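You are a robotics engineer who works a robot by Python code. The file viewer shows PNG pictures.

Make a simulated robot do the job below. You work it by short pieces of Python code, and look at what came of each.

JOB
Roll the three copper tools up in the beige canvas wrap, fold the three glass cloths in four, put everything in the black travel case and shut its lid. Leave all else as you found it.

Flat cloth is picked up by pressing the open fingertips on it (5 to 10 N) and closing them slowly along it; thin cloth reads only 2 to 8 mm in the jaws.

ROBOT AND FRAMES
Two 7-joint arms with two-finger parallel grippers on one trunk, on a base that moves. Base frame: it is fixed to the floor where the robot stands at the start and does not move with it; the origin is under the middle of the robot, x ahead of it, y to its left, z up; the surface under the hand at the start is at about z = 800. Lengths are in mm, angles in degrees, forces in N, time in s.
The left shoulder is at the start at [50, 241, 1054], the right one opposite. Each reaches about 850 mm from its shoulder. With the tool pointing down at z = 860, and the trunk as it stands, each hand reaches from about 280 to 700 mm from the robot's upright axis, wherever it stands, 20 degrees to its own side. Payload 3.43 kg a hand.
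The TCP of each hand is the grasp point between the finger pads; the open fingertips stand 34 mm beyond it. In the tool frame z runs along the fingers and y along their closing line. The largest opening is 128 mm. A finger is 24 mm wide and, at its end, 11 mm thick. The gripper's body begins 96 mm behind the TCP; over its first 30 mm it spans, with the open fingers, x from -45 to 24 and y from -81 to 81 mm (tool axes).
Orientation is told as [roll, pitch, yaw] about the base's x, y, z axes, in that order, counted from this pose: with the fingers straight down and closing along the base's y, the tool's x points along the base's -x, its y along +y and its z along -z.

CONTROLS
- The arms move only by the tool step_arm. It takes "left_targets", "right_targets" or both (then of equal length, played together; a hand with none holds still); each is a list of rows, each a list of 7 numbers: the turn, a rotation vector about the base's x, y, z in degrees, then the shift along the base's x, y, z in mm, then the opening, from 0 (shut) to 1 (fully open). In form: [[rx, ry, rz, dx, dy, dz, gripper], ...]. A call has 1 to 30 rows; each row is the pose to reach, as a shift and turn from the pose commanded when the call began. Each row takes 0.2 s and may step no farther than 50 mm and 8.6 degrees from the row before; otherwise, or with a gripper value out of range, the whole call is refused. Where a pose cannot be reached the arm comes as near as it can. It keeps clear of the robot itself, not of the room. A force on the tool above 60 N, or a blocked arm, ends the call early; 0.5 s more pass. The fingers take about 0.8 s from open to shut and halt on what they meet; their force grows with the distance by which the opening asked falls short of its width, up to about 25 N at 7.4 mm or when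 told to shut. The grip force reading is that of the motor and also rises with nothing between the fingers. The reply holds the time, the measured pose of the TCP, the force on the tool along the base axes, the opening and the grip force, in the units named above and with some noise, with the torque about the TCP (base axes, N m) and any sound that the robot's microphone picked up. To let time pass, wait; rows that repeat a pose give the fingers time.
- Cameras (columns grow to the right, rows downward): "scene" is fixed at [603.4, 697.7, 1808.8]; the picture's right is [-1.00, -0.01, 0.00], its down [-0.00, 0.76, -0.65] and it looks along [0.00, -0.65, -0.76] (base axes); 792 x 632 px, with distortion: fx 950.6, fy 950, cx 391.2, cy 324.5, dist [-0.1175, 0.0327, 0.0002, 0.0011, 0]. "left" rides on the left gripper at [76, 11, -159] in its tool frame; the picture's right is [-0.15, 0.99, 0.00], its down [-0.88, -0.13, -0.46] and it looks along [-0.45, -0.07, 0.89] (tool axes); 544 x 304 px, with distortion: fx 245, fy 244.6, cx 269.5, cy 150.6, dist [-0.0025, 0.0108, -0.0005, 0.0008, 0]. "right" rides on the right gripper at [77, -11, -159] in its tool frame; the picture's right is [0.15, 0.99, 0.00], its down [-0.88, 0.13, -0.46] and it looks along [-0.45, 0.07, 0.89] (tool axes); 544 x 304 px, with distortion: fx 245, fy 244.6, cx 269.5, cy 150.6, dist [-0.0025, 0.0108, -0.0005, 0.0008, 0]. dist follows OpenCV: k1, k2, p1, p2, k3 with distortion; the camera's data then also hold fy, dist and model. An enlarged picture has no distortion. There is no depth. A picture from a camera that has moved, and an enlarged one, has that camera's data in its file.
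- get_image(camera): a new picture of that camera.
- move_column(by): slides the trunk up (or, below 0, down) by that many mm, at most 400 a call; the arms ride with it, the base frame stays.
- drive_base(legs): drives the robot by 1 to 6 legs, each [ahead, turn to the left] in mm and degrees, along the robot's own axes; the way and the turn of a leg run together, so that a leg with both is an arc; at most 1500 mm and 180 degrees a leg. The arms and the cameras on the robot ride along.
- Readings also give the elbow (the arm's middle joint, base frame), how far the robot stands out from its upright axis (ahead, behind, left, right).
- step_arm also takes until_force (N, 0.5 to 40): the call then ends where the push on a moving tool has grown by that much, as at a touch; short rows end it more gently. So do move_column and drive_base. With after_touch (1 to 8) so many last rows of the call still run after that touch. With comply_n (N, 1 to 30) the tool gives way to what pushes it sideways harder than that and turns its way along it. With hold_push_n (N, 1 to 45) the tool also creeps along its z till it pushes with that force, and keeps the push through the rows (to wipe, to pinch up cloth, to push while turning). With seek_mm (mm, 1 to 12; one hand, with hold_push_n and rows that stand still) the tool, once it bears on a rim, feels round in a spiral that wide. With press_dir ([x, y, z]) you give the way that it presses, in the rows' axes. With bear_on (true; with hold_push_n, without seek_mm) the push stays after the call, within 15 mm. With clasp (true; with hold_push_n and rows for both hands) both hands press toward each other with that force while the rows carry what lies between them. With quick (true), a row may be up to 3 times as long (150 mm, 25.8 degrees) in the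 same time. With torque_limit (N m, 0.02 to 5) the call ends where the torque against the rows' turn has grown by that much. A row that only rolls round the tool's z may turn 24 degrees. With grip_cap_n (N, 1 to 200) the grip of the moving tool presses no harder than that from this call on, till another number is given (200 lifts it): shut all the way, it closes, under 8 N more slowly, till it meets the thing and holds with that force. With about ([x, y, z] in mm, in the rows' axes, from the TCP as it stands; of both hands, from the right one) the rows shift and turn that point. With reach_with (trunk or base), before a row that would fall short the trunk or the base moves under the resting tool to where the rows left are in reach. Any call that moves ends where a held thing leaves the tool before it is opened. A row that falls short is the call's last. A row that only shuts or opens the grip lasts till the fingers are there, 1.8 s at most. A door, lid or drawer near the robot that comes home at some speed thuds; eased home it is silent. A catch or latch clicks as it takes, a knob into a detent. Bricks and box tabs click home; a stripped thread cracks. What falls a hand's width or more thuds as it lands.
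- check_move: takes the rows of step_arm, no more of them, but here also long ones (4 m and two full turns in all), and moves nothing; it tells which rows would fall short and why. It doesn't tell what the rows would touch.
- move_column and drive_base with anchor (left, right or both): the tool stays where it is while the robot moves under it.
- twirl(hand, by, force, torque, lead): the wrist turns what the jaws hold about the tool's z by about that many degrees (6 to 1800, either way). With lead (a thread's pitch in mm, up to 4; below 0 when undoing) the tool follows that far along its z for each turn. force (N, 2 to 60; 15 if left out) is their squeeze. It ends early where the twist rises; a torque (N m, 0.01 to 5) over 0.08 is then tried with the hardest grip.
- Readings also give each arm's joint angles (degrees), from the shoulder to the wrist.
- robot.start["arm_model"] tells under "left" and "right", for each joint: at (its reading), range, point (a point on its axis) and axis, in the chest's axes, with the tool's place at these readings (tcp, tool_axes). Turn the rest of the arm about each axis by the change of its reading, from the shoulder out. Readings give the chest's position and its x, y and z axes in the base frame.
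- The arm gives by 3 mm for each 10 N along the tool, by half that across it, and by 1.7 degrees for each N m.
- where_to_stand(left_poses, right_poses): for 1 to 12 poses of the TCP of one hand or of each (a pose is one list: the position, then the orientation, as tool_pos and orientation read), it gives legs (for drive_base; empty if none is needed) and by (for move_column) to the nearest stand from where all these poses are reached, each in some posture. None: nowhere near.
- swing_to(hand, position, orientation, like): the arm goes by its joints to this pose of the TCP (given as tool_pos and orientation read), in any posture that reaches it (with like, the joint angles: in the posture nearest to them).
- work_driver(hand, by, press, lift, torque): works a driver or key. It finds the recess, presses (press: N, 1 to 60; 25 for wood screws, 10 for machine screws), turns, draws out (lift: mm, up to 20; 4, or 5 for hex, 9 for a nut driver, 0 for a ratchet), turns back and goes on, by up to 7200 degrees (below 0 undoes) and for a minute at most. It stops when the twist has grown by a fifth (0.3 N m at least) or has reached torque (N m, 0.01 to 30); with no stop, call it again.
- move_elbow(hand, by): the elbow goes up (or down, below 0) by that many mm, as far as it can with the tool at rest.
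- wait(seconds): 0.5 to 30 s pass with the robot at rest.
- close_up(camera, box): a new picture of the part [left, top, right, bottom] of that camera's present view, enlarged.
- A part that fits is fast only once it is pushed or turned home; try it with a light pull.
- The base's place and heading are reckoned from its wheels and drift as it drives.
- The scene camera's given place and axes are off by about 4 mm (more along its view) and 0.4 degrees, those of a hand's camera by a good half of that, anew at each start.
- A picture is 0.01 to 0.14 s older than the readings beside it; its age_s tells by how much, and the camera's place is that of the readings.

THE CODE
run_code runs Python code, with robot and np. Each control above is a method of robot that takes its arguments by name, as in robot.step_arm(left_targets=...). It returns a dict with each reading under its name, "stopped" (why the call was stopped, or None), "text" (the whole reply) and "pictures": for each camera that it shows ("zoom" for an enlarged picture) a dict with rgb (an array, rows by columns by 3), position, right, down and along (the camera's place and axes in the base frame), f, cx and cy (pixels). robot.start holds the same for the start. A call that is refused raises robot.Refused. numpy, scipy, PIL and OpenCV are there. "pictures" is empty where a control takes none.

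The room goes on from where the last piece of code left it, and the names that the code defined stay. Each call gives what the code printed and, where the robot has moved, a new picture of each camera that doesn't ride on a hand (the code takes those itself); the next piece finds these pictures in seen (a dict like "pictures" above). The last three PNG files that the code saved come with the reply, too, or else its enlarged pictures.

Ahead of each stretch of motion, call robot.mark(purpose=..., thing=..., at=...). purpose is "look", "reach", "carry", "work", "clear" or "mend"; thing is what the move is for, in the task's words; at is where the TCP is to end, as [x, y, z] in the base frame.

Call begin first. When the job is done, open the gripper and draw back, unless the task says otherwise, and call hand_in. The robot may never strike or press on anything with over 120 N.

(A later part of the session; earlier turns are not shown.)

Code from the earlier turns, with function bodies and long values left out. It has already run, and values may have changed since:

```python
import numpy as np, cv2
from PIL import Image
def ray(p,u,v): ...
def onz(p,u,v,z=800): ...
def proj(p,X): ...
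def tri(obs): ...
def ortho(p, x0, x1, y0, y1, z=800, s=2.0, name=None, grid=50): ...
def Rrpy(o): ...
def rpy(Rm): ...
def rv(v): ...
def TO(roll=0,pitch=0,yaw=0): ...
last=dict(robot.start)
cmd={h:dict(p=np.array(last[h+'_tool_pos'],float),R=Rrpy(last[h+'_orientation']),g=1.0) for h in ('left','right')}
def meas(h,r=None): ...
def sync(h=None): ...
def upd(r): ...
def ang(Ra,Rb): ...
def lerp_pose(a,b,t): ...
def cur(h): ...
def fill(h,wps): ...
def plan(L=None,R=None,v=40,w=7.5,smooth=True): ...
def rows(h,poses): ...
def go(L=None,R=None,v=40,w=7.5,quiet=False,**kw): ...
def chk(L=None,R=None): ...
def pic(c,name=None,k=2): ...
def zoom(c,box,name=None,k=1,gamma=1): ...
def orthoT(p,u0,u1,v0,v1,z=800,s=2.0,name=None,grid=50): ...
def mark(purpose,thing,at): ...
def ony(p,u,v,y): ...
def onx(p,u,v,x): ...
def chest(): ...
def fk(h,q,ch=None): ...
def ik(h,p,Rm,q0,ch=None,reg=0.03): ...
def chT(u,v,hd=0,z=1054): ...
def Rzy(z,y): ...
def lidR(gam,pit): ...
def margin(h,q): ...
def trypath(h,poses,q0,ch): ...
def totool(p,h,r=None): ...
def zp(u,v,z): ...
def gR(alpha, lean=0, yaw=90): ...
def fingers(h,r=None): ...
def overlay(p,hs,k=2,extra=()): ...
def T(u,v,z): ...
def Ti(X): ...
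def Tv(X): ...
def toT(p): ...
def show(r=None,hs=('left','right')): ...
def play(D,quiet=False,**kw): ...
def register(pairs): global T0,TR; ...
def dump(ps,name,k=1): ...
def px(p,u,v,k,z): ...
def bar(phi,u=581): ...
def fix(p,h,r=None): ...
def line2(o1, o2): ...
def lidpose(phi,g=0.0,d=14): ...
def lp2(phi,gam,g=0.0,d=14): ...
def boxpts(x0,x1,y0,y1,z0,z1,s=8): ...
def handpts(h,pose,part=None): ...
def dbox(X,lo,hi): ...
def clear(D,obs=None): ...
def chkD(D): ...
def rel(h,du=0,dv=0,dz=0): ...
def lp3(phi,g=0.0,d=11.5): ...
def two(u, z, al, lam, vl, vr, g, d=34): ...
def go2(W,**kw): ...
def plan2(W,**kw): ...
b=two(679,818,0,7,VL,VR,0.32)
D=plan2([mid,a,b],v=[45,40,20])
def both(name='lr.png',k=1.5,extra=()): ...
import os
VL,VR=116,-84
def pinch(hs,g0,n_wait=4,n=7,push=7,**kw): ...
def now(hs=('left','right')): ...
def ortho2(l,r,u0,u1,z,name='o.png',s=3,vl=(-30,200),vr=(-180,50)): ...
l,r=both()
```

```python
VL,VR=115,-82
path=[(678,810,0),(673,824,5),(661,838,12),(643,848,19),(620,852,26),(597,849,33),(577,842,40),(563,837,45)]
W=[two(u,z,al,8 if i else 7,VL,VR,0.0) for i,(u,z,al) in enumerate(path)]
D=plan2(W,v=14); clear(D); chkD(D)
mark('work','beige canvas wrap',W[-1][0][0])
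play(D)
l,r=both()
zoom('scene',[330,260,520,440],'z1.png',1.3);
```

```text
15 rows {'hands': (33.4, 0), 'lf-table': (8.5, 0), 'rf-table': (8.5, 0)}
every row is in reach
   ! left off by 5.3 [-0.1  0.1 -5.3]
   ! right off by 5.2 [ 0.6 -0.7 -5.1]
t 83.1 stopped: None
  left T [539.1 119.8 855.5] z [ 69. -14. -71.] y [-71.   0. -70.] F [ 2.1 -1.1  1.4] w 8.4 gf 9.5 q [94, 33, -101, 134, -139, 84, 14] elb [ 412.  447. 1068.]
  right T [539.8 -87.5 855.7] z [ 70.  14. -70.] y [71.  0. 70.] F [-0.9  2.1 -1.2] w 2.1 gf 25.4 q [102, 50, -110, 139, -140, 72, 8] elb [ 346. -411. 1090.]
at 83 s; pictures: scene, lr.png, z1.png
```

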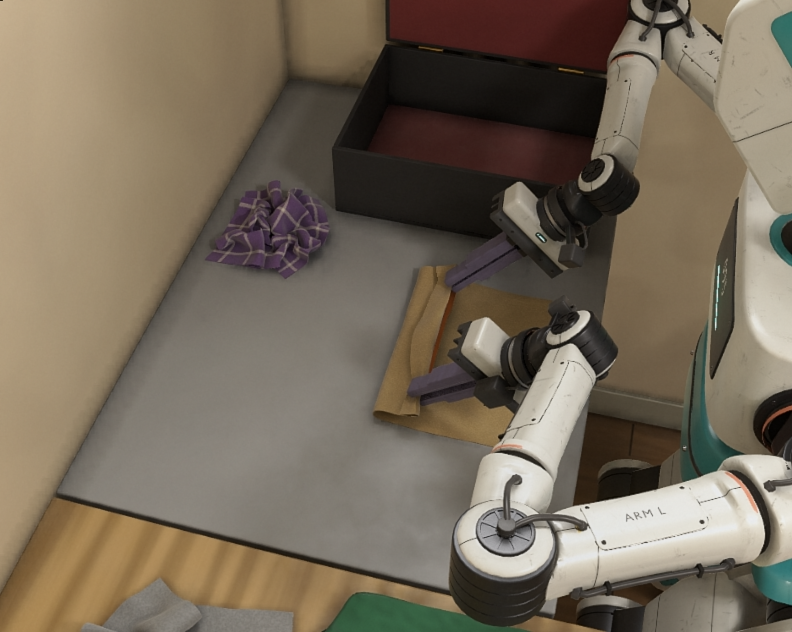

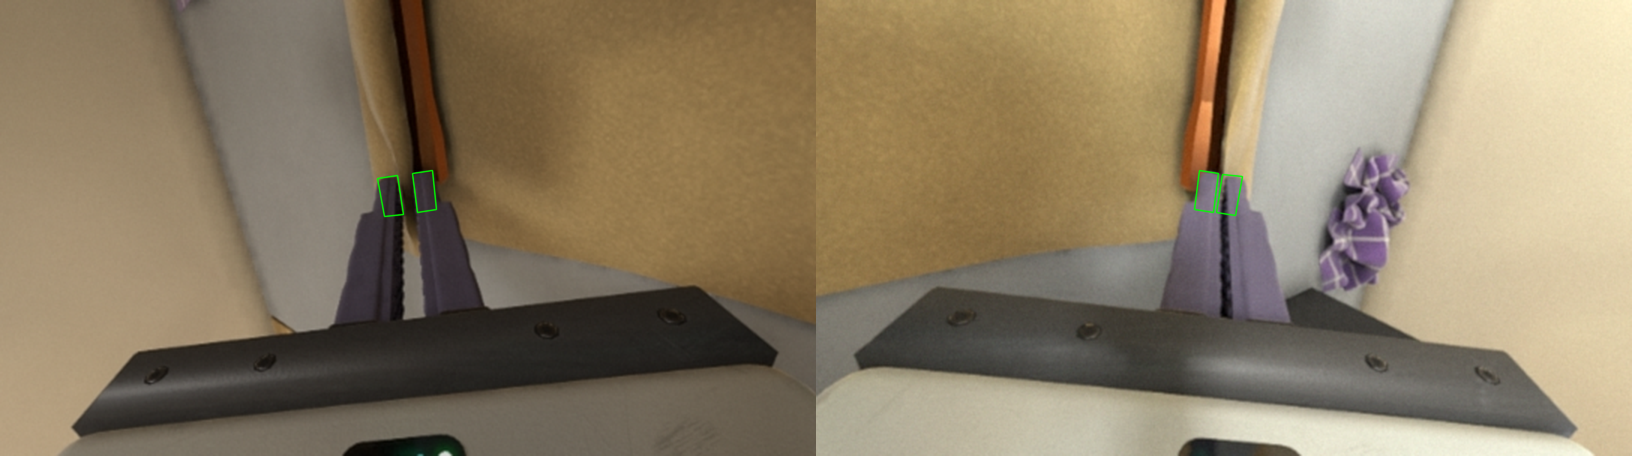

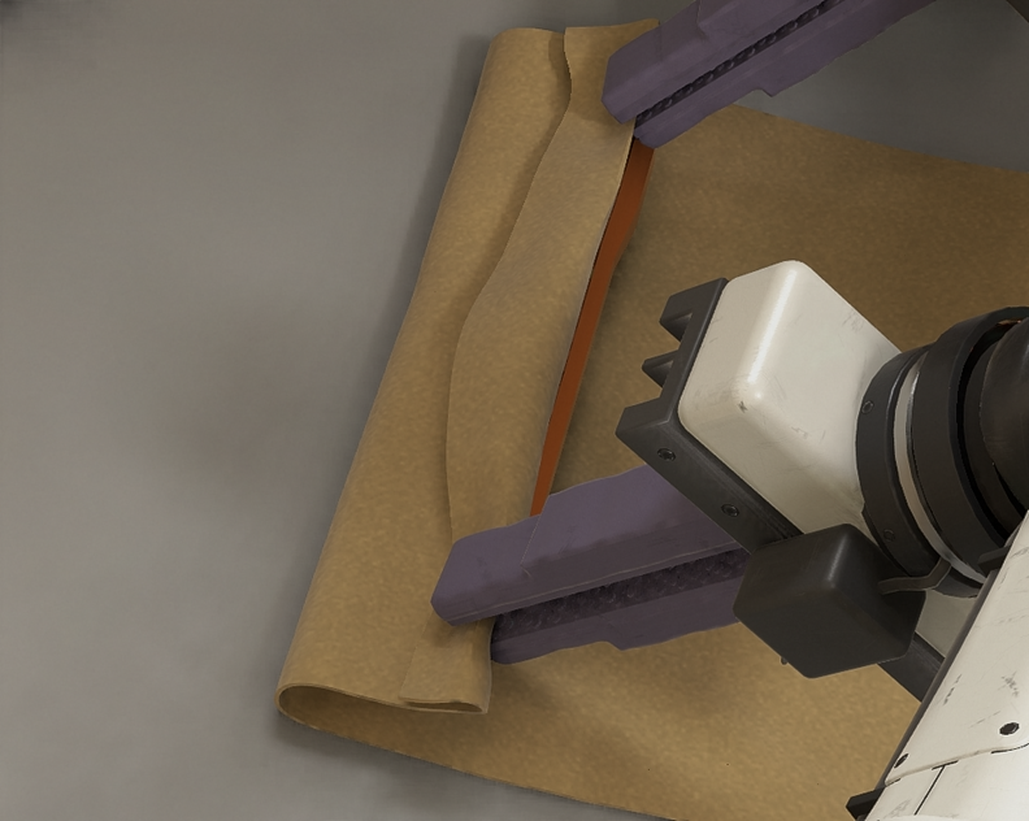

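```python
sync()
W=[two(u,z,45,8,VL,VR,0.0) for u,z in [(556,828),(550,822.5),(546.5,818.5)]]
go2(W,v=8)
go2([two(546.5,819,45,8,VL,VR,0.125)],quiet=True)
mark('clear','beige canvas wrap',two(535,850,30,10,VL-8,VR+8,0.1)[0][0])
go2([two(535,831,43,8,VL,VR,0.125),two(540,856,25,11,VL-10,VR+8,0.1)],v=[10,20])
l,r=both()
zoom('scene',[340,260,520,440],'z1.png',1.3);
```

```text
t 84.7 stopped: None
  left T [522.7 118.9 842.8] z [ 70. -13. -70.] y [-71.   0. -70.] F [ 2.7 -0.7  1. ] w 8.4 gf 8.9 q [92, 32, -102, 136, -142, 86, 17] elb [ 416.  441. 1059.]
  right T [522.8 -86.1 842.7] z [ 70.  14. -70.] y [70. -0. 71.] F [-1.   2.7  0.6] w 2.1 gf 24.9 q [99, 50, -111, 142, -145, 74, 12] elb [ 348. -411. 1079.]
t 87.0 stopped: None
  left T [525.2 111.3 886.5] z [ 42. -19. -89.] y [-91.   1. -42.] F [-0.8 -1.   0.1] w 13.4 gf 0.0 q [98, 35, -89, 124, -107, 80, -1] elb [ 406.  455. 1088.]
  right T [525.9 -80.4 886.6] z [ 42.  19. -89.] y [91.  0. 42.] F [-0.9  1.7 -0.8] w 13.2 gf 0.1 q [110, 50, -102, 129, -101, 68, -11] elb [ 338. -411. 1121.]
at 87 s; pictures: scene, lr.png, z1.png
```

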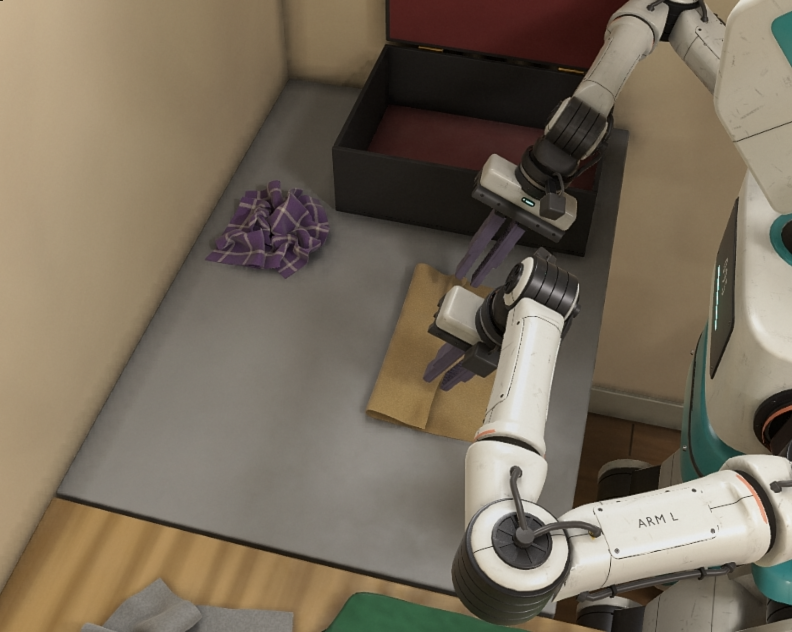

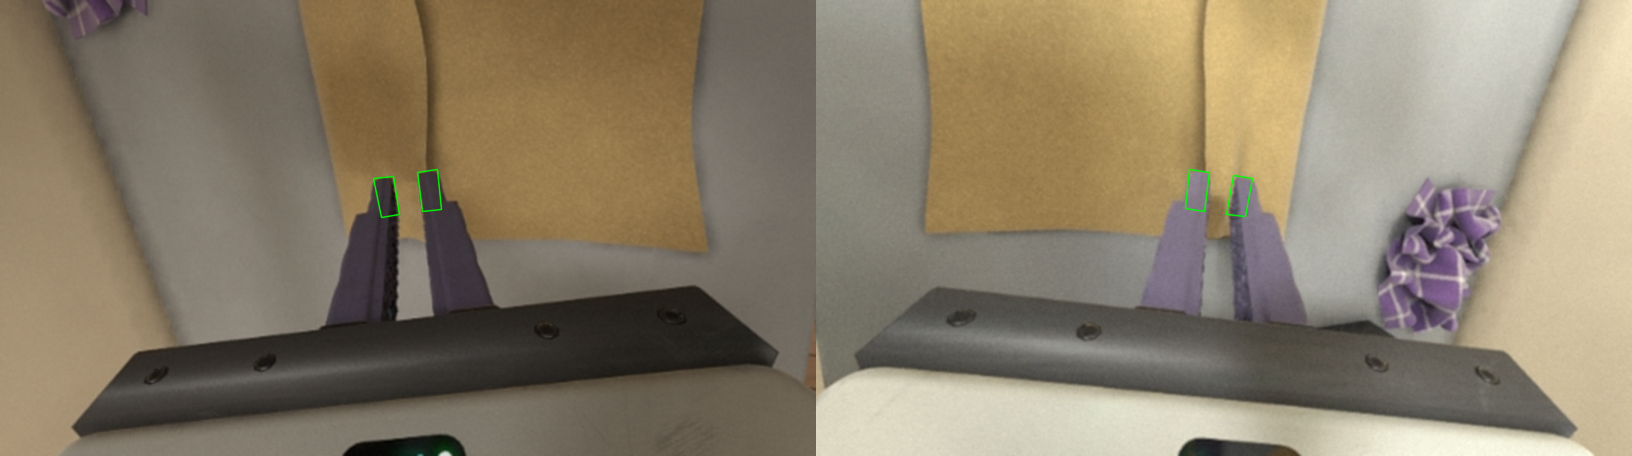

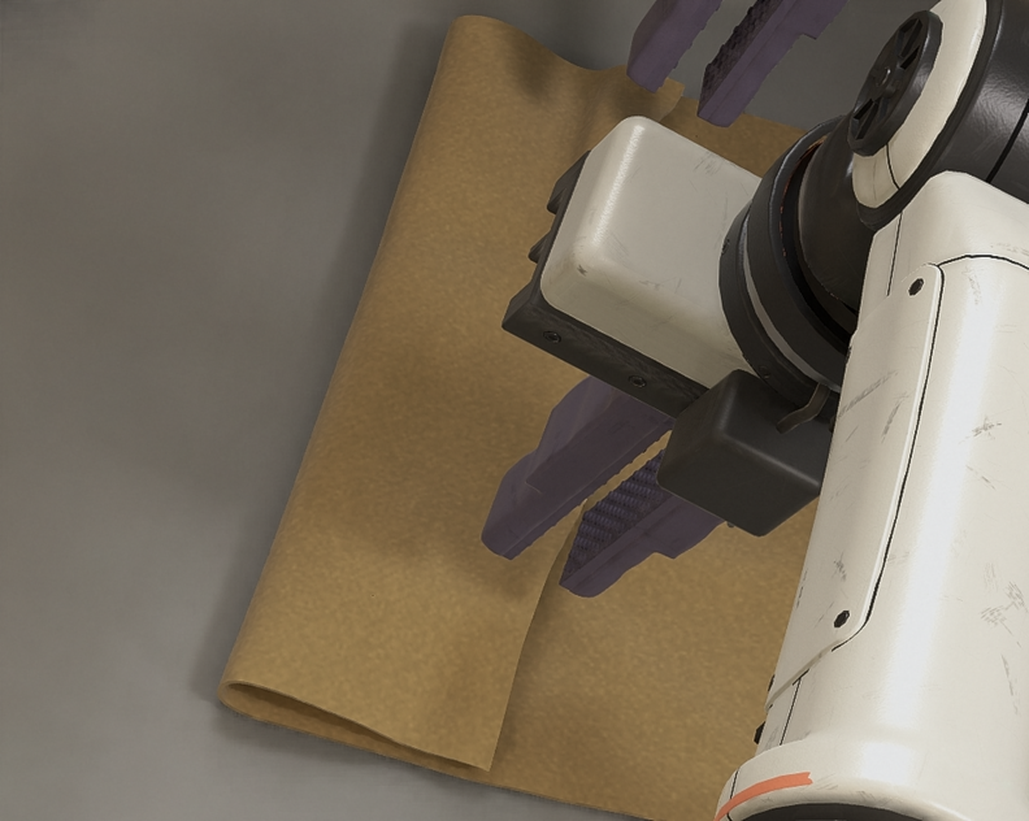

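```python
zs=toT(zoom('scene',[340,260,520,440]))
print('flap corner',px(zs,490,770,1.3,805),'rear',px(zs,222,690,1.3,809),'rear right',px(zs,452,25,1.3,812))
lT,rT=toT(l),toT(r)
for v in (20,100,160):
    print('L edge',[px(lT,{20:419,100:428,160:428}[v],v,1.5,z) for z in (805,820)],'R edge',[px(rT,{20:389,100:388,160:390}[v],v,1.5,z) for z in (805,820)])
print(tri([(zs,537/1.3,620/1.3),(lT,428/1.5,160/1.5)]))
ortho2(l,r,370,680,806,s=2.5)
a=zoom('left',[200,60,340,180]);b=zoom('right',[200,60,340,180]);dump([a,b],'z1.png',1.45)
```

```text
flap corner [545.1 146.1 805. ] rear [624.2 141.2 809. ] rear right [ 622.1 -127.5  812. ]
L edge [array([540.8,   8.1, 805. ]), array([534.5,  11.8, 820. ])] R edge [array([540.9,  22.9, 805. ]), array([534.7,  19.2, 820. ])]
L edge [array([541.5,  54.8, 805. ]), array([535.2,  55.5, 820. ])] R edge [array([547. , -23.2, 805. ]), array([540.4, -23.9, 820. ])]
L edge [array([547. ,  93.3, 805. ]), array([540.4,  91.4, 820. ])] R edge [array([554.2, -62. , 805. ]), array([547.1, -60.3, 820. ])]
(array([544.5,  93.4, 807.8]), [1.1, 1.1])
at 87 s; pictures: o2.png, o.png, z1.png
```

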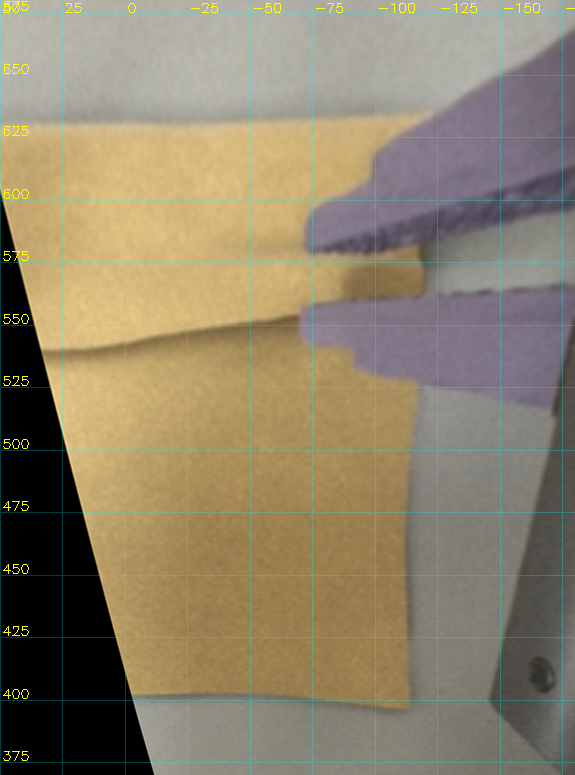

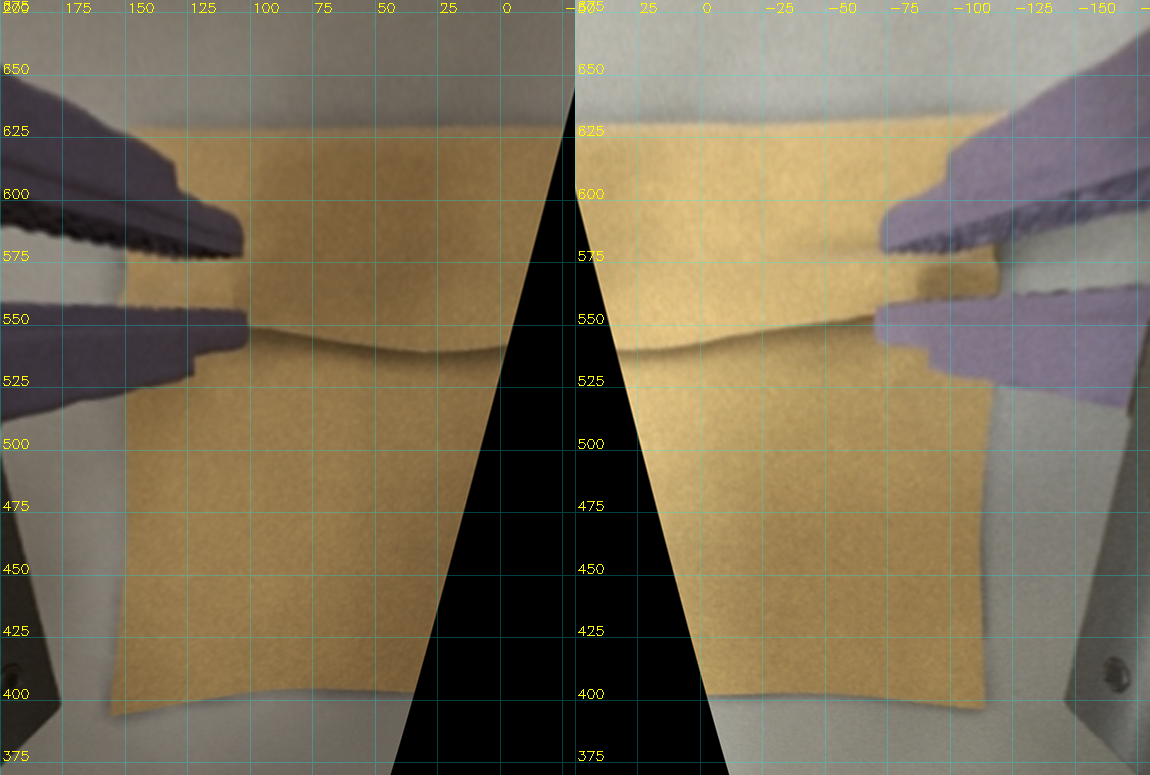

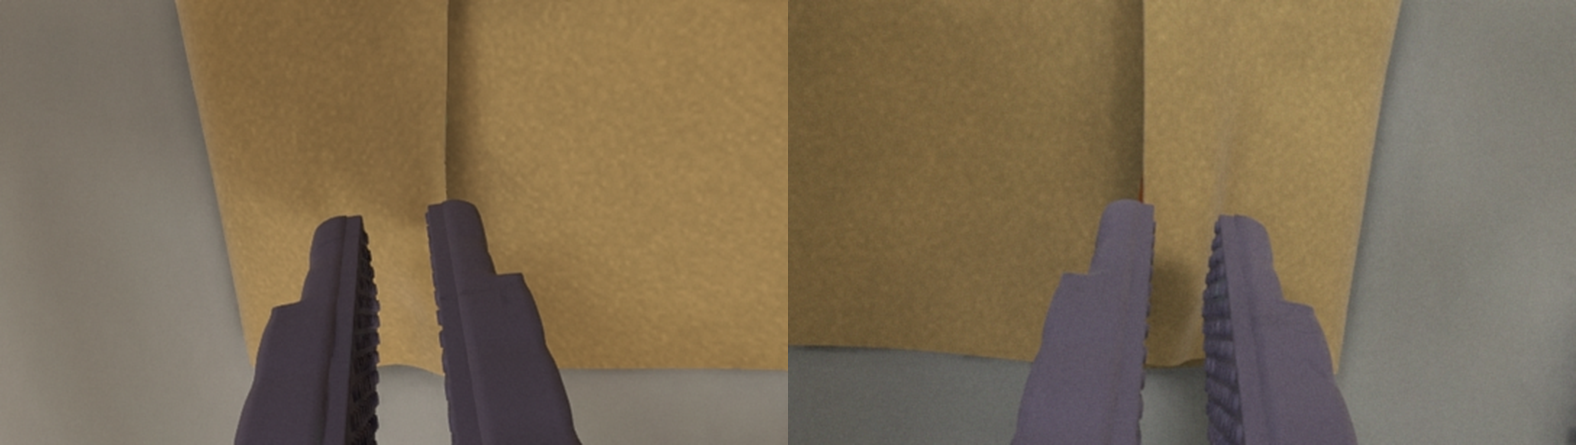

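```python
LAM=19; VL,VR=76,-46
def hp(h,u,z,al,g,lam=None,v=None,d=34):
    lam=LAM if lam is None else lam
    Rm=gR(al,lam,90) if h=='left' else gR(al,-lam,-90)
    v=(VL if h=='left' else VR) if v is None else v
    return (T(u,v,z)-Rm[:,2]*d,Rm,g)
def tipz(al,w,lam=None,floor=804.5):
    # height of the tip-plane centre so that the lowest finger corner is at floor
    Rm=gR(al,LAM if lam is None else lam,90)
    return floor+abs(Rm[2,1])*(w/2+10)+abs(Rm[2,0])*12
for dz in (0,90):
  for amax,ue in [(60,640),(70,640),(70,680)]:
    W=[tuple(hp(h,578+(ue-578)*t,tipz(amax*t,48)+dz,amax*t,0.3) for h in('left','right')) for t in np.linspace(0,1,8)]
    print(dz,amax,ue,end=' '); chkD(plan2(W))
W=[tuple(hp(h,578+(640-578)*t,tipz(60*t,48),60*t,0.38) for h in('left','right')) for t in np.linspace(0,1,8)]
clear(plan2(W))
for al in (0,-10,-20): print(al,end=' '); chkD(plan2([tuple(hp(h,645,tipz(al,50),al,0.4) for h in('left','right'))]))
```

```text
0 60 640 every row is in reach
0 70 640 left hand would fall short: row 17, 18 (row 17: joint 5 at its end (1 is at the shoulder); short by 4.0 mm and 6.0 degrees; another posture of the arm reaches the last pose; with reach_with the robot looks for a place from which the rows are in reach)
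right hand would fall short: row 17, 18 (row 17: joint 5 at its end (1 is at the shoulder); short by 4.0 mm and 6.0 degrees; another posture of the arm reaches the last pose; with reach_with the robot looks for a place from which the rows are in reach)
0 70 680 left hand would fall short: row 17, 18 (row 17: joint 5 at its end (1 is at the shoulder); short by 6.0 mm and 5.0 degrees; another posture of the arm reaches the last pose; with reach_with the robot looks for a place from which the rows are in reach)
right hand would fall short: row 17, 18 (row 17: joint 5 at its end (1 is at the shoulder); short by 5.0 mm and 4.0 degrees; another posture of the arm reaches the last pose; with reach_with the robot looks for a place from which the rows are in reach)
90 60 640 every row is in reach
90 70 640 every row is in reach
90 70 680 every row is in reach
18 rows {'hands': (42.4, 1), 'lf-table': (3.3, 16), 'rf-table': (3.3, 16), 'lb-table': (38.0, 17), 'rb-table': (38.0, 17), 'rb-case': (50.1, 17)}
0 every row is in reach
-10 every row is in reach
-20 every row is in reach
at 87 s; pictures: scene
```

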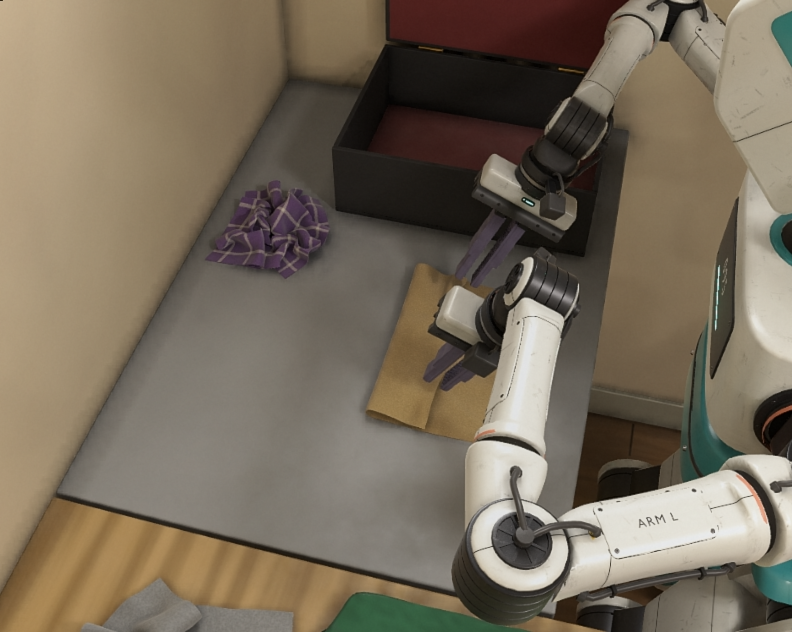

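```python
def both2(u,z,al,g,**k): return tuple(hp(h,u,z,al,g,**k) for h in('left','right'))
z0=tipz(0,50,floor=803.5)
W=[both2(565,862,12,0.5),both2(584,850,0,0.76),both2(584,828,0,0.76),both2(584,z0,0,0.76)]
D=plan2(W,v=[25,15,12,8]); clear(D)
mark('reach','beige canvas wrap with the tools',W[-1][0][0])
play(D)
l,r=both()
mark('work','beige canvas wrap with the tools',W[-1][0][0])
go2([both2(580,z0,0,0.70),both2(576,z0,0,0.63),both2(572,z0,0,0.56),both2(572,z0,0,0.50),both2(572,z0,0,0.44)],grip_cap_n=14,quiet=True)
go2([both2(572,z0,0,0.0)],grip_cap_n=14)
l,r=both('lr2.png')
zoom('scene',[340,260,520,440],'z1.png',1.3);
```

```text
10 rows {'hands': (42.6, 0), 'lf-table': (3.5, 9), 'rf-table': (3.5, 9)}
t 89.4 stopped: None
  left T [583.9  86.8 839.5] z [  0. -32. -95.] y [-100.    0.   -0.] F [ 0.4 -0.7  0.2] w 96.7 gf 0.0 q [89, 27, -86, 89, -83, 77, -29] elb [ 427.  419. 1047.]
  right T [583.8 -56.6 840.1] z [  0.  33. -94.] y [100.  -1.   0.] F [ 0.1  1.5 -0.7] w 97.2 gf 0.0 q [98, 38, -100, 93, -72, 70, -39] elb [ 389. -363. 1086.]
t 97.4 stopped: None
  left T [571.7  87.1 839.2] z [  0. -32. -95.] y [-100.   -0.   -0.] F [ 0.5 -0.6  0.5] w 42.8 gf 1.9 q [88, 28, -86, 92, -83, 76, -26] elb [ 423.  425. 1046.]
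  right T [572.5 -56.9 840.6] z [  0.  33. -94.] y [100.  -0.   0.] F [0.7 2.8 1.7] w 42.8 gf 3.7 q [98, 39, -100, 96, -73, 70, -37] elb [ 385. -369. 1086.]
at 98 s; pictures: scene, lr.png, lr2.png, z1.png
```

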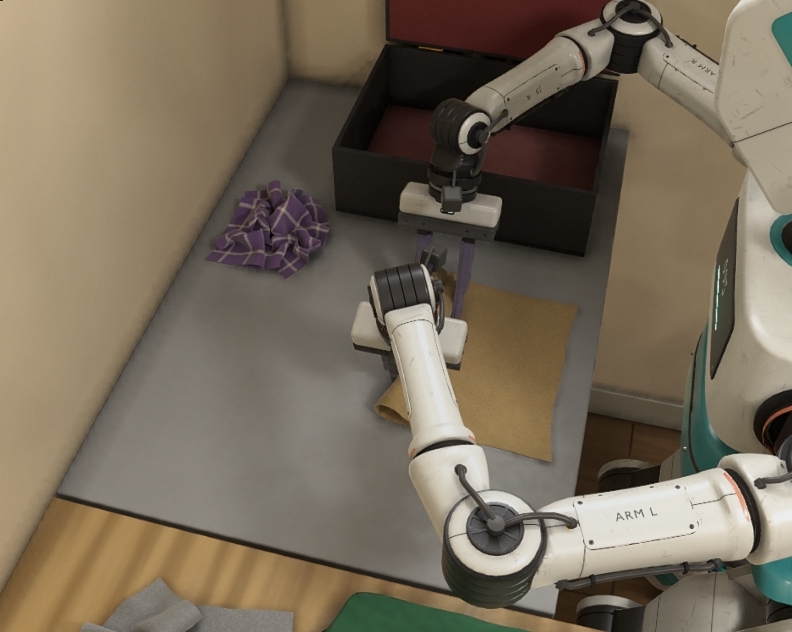

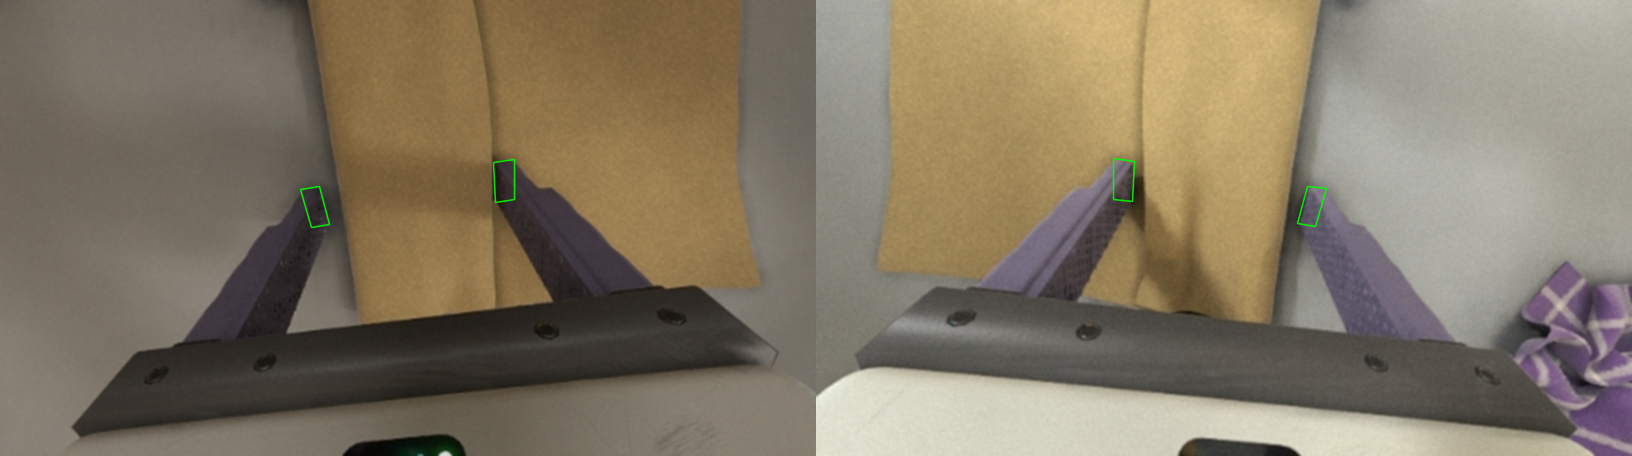

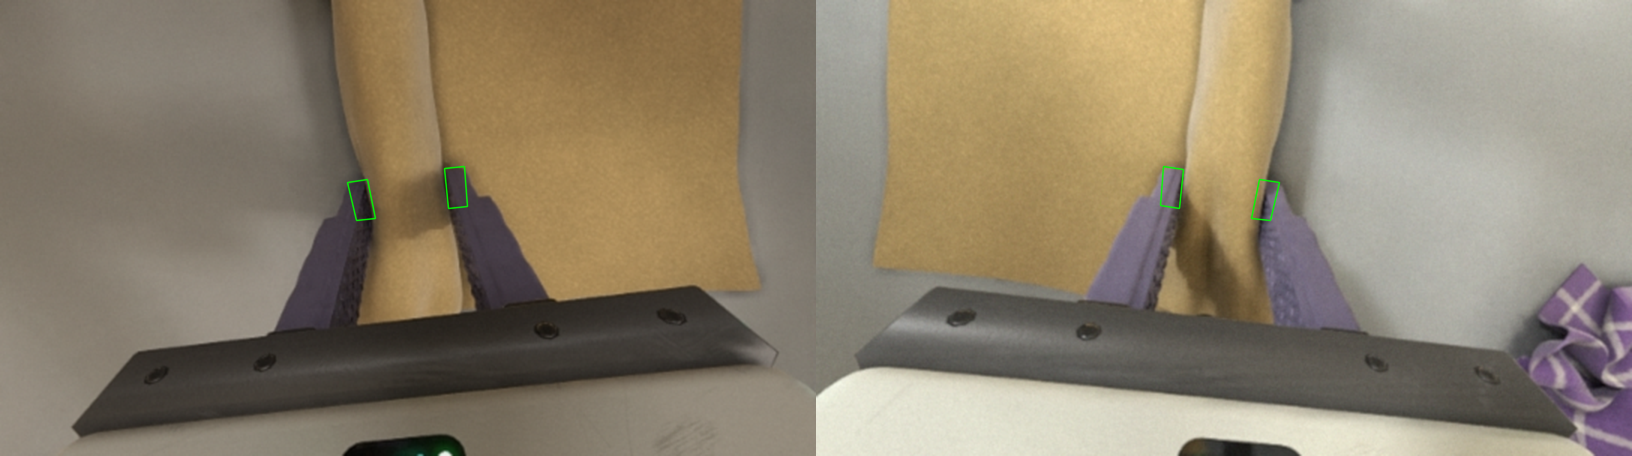

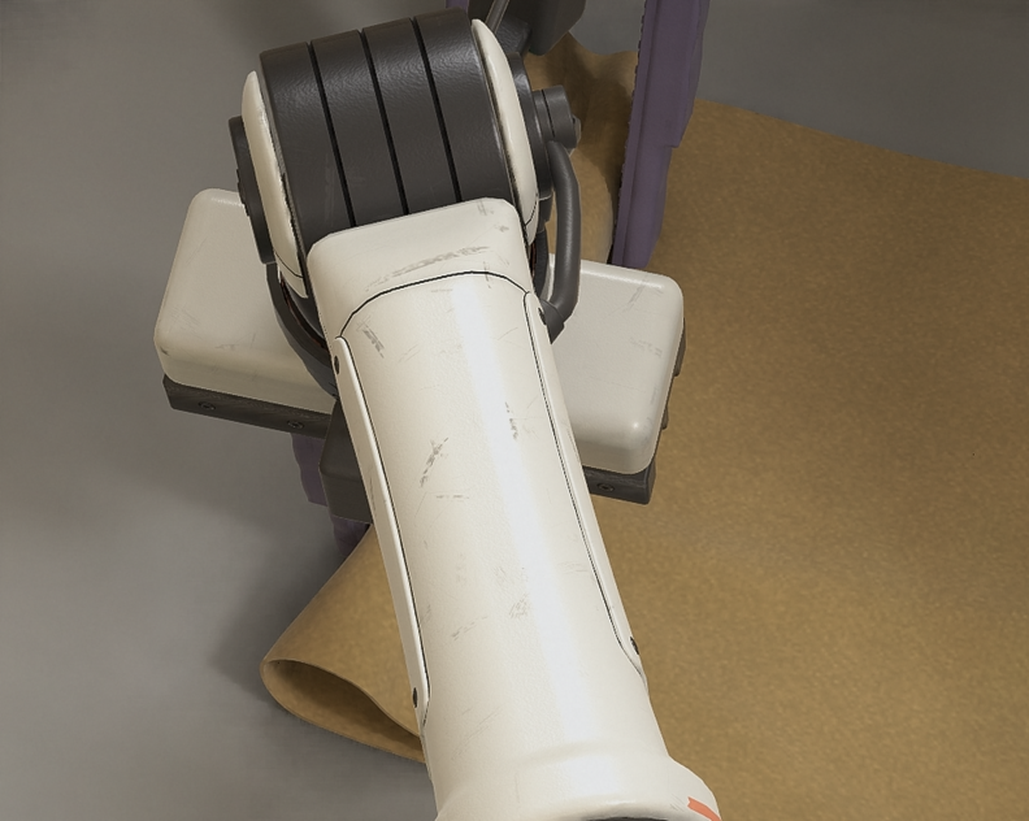

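```python
r=upd(robot.wait(seconds=0.6)); show(r)
a=zoom('left',[190,40,370,220]);b=zoom('right',[180,40,360,220]);dump([a,b],'z1.png',1.45)
```

```text
t 98.3 stopped: None
  left T [571.7  87.1 840.2] z [  0. -32. -95.] y [-100.    0.   -0.] F [-0.1 -1.2  0.4] w 41.6 gf 15.0 q [88, 28, -86, 92, -83, 76, -26] elb [ 423.  425. 1047.]
  right T [572.4 -56.9 841.6] z [ -0.  33. -94.] y [100.  -1.  -0.] F [0.6 2.  3.6] w 42.0 gf 11.7 q [98, 39, -99, 96, -72, 70, -37] elb [ 386. -368. 1087.]
at 98 s; pictures: scene, z1.png
```

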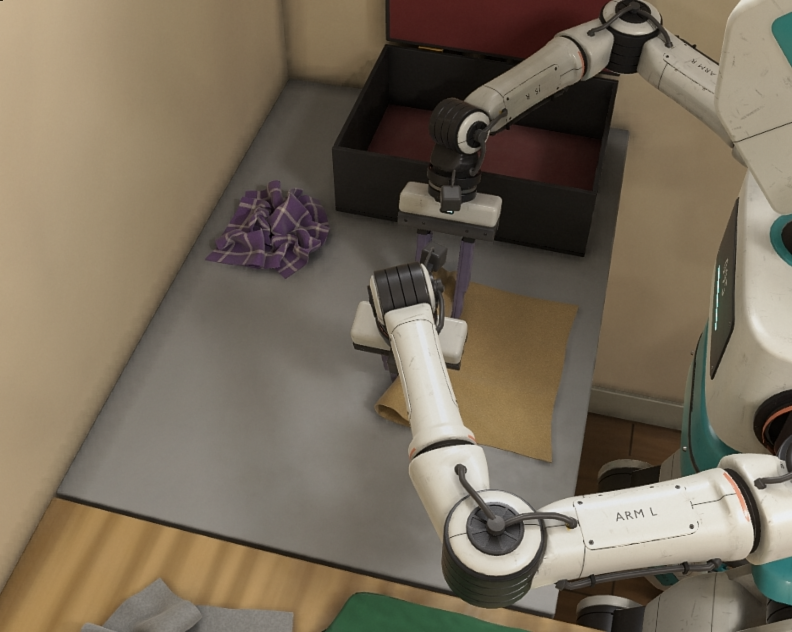

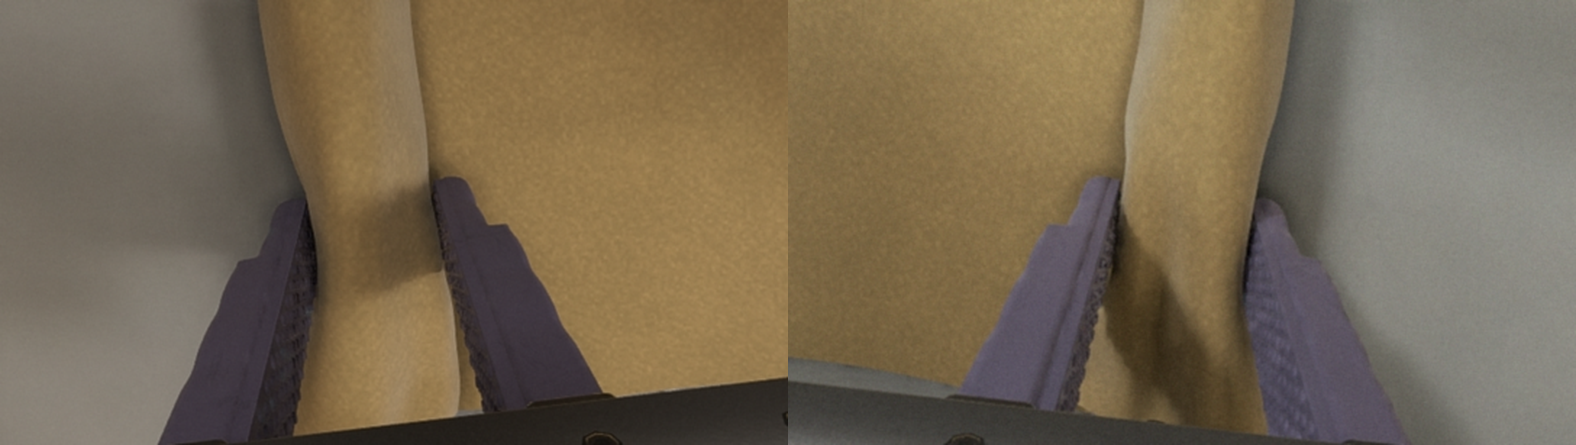

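```python
W=[both2(572+(640-572)*t,tipz(61*t,42,floor=803.5+2*min(1,4*t)),61*t,0.0) for t in np.linspace(0,1,13)[1:]]
D=plan2(W); chkD(D)
mark('work','beige canvas wrap with the tools',W[-1][0][0])
play(D)
l,r=both()
zoom('scene',[290,250,470,440],'z1.png',1.3);
```

```text
every row is in reach
t 101.4 stopped: None
  left T [610.2  86.7 851.2] z [ 80. -33. -50.] y [-52.   0. -85.] F [ 0.4 -2.8 -1.7] w 21.1 gf 13.2 q [101, 30, -120, 124, -164, 62, 26] elb [ 415.  434. 1099.]
  right T [610.1 -56.8 851.8] z [ 81.  33. -49.] y [52. -0. 86.] F [-2.2  5.2 -0.5] w 6.9 gf 12.5 q [65, 52, -81, 129, -164, 58, -10] elb [ 323. -420.  970.]
at 102 s; pictures: scene, lr.png, z1.png
```

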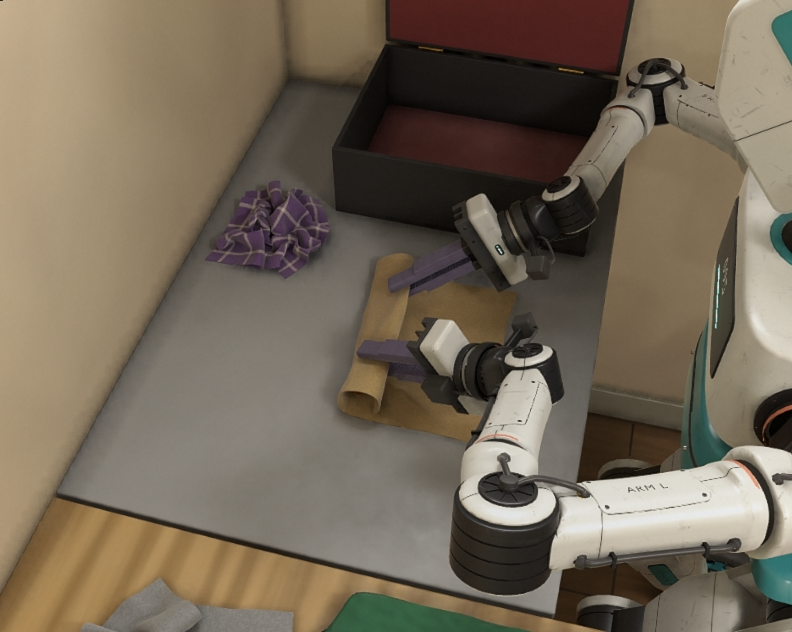

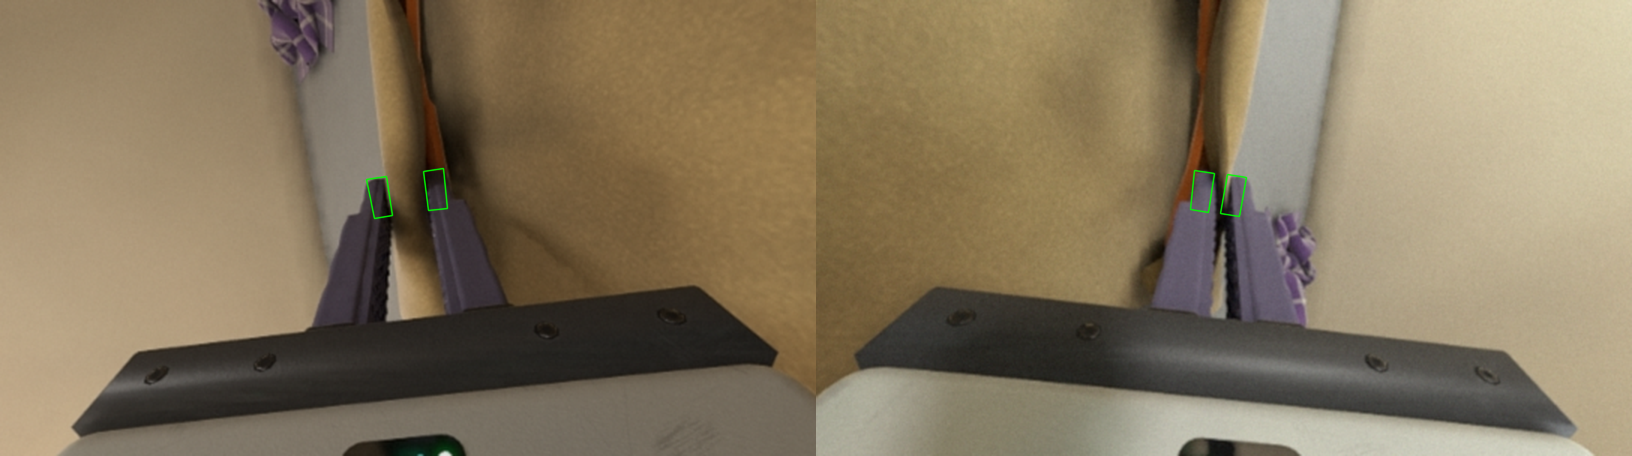

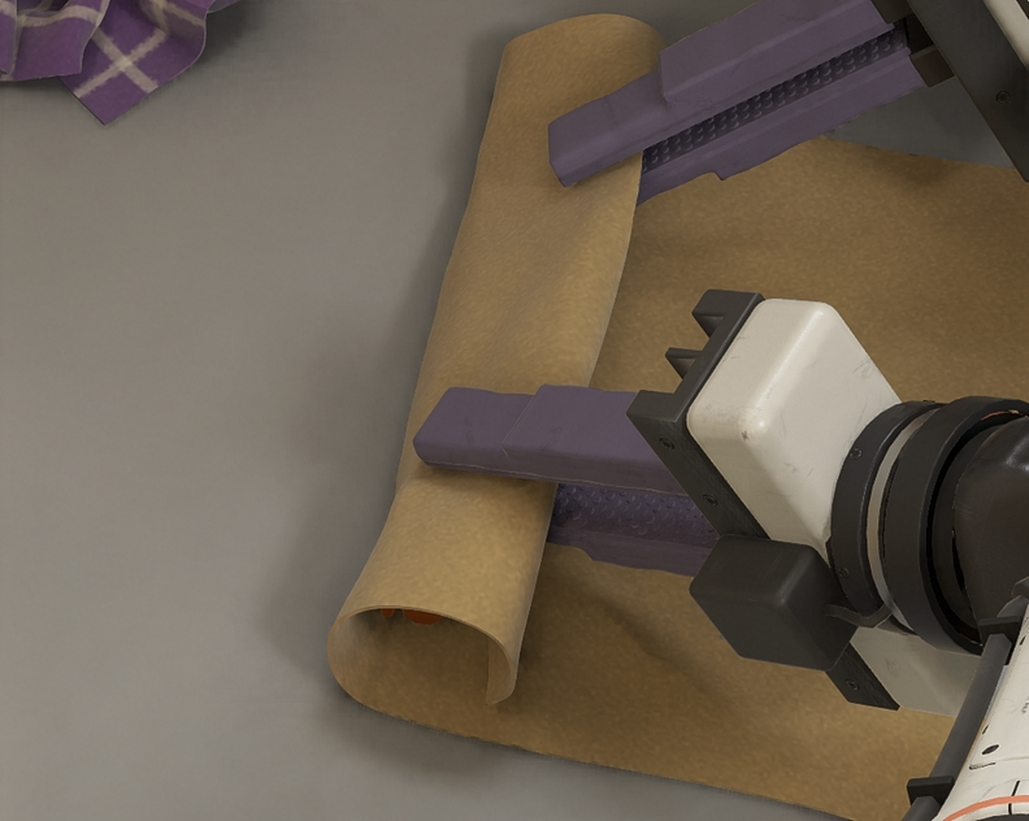

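```python
a=zoom('left',[200,0,380,220]);b=zoom('right',[180,0,360,220]);dump([(255*(x['rgb']/255.)**0.65).astype(np.uint8) for x in (a,b)],'z1.png')
a=zoom('left',[240,0,330,125]);b=zoom('right',[215,70,305,195]);dump([np.array(Image.fromarray((255*(x['rgb']/255.)**0.6).astype(np.uint8)).resize((816,460),Image.LANCZOS)) for x in (a,b)],'z2.png')
z=zoom('scene',[325,370,415,440],'z3.png',1.3,0.6); zT=toT(z)
print(Ti(meas('left')[0]+34*meas('left')[1][:,2]),Ti(meas('right')[0]+34*meas('right')[1][:,2]))
print([Ti(x).round() for x in fk('right',last['right_joint angles'])[2]])
```

```text
[637.6  75.6 834.3] [637.6 -45.6 835.3]
[array([ 137., -121., 1054.]), array([ 137., -185., 1054.]), array([ 188., -259., 1030.]), array([ 323., -419.,  970.]), array([ 366., -331.,  964.]), array([ 419., -134.,  966.]), array([ 464., -116.,  940.])]
at 102 s; pictures: z1.png, z2.png, z3.png
```

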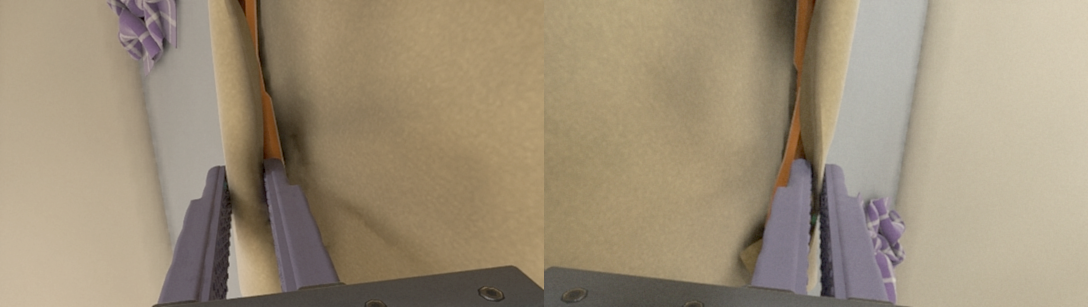

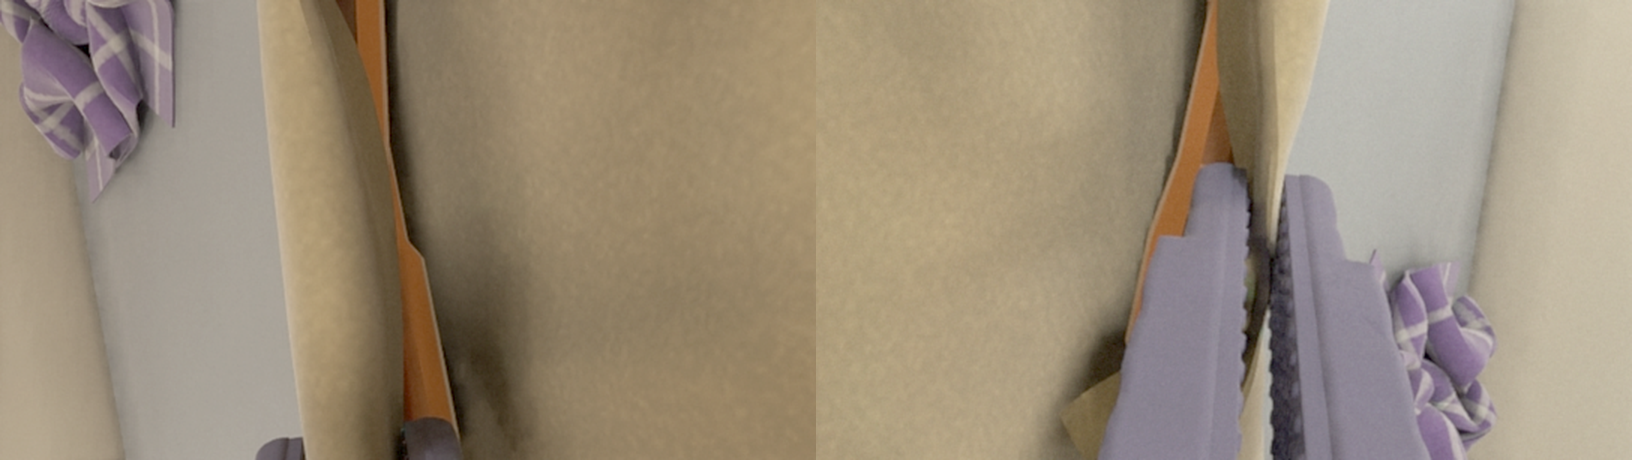

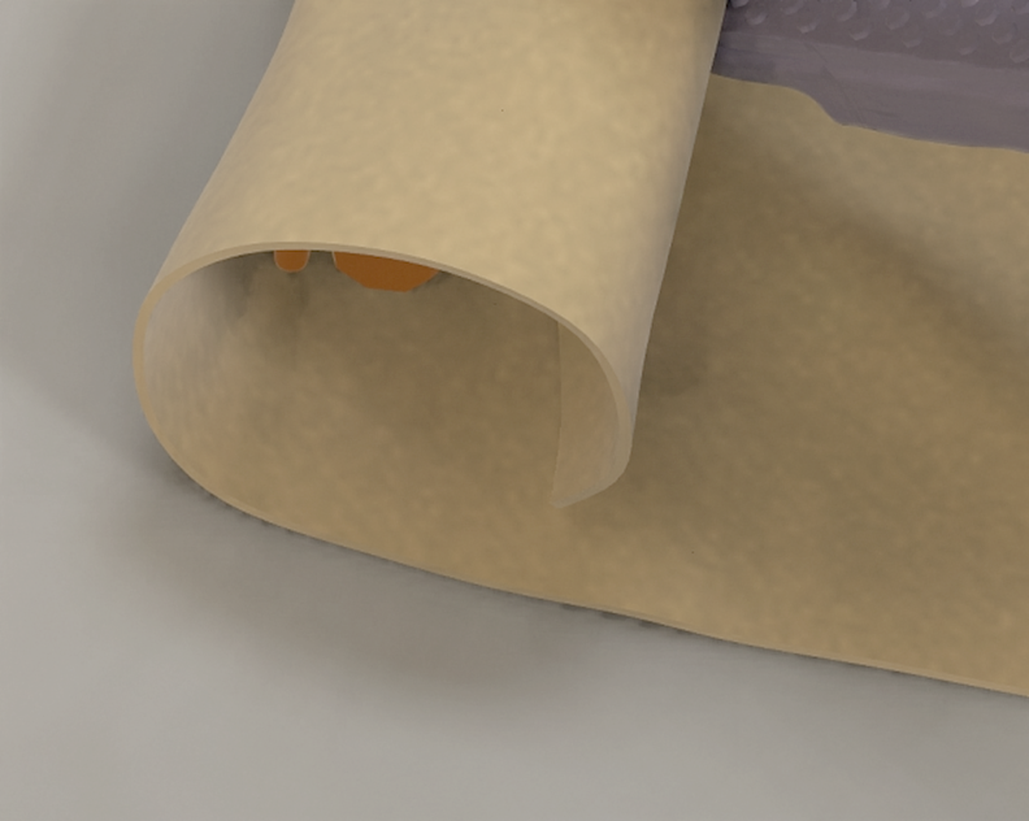

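```python
print('fork end',px(zT,385,290,1.3,802.5),'blade',px(zT,292,270,1.3,803),'flap corner',px(zT,555,505,1.3,805),'rear',ony(zT,135/1.3,360/1.3,148),'front',ony(zT,632/1.3,440/1.3,148),'top',ony(zT,300/1.3,243/1.3,148))
lT,rT=toT(l),toT(r)
for uv in [(418,10),(424,70),(433,100),(446,165)]: print('L copper front',px(lT,*uv,1.5,806),px(lT,*uv,1.5,812))
for uv in [(382,5),(382,70),(378,110),(364,170),(352,230)]: print('R copper front',px(rT,*uv,1.5,806),px(rT,*uv,1.5,812))
print('R flap corner',px(rT,328,270,1.5,804))
s=toT(seen['scene']); print('tail right corner',onz(s,519,292,802),'rear right',onz(s,377,260,820))
zoom('scene',[540,40,700,260],'z1.png',1.3,0.7);
```

```text
fork end [642.  113.1 802.5] blade [653.1 113.3 803. ] flap corner [614.6 139.  805. ] rear [660.4 148.  828.8] front [602.9 148.  833.6] top [640.3 148.  857.3]
L copper front [645.8 -28.2 806. ] [636.9 -23.9 812. ]
L copper front [647.4   4.9 806. ] [638.5   7.7 812. ]
L copper front [642.   23.7 806. ] [633.4  25.6 812. ]
L copper front [637.1  62.6 806. ] [628.6  62.7 812. ]
R copper front [638.4  57.9 806. ] [629.9  53.5 812. ]
R copper front [646.5  24.9 806. ] [637.6  22.1 812. ]
R copper front [647.5   1.7 806. ] [638.5  -0.  812. ]
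R copper front [640.5 -35.4 806. ] [631.8 -35.4 812. ]
R copper front [635.5 -72.3 806. ] [627.1 -70.6 812. ]
R flap corner [619.4 -95.3 804. ]
tail right corner [ 468.1 -122.3  802. ] rear right [ 678.6 -116.2  820. ]
at 102 s; pictures: z1.png
```

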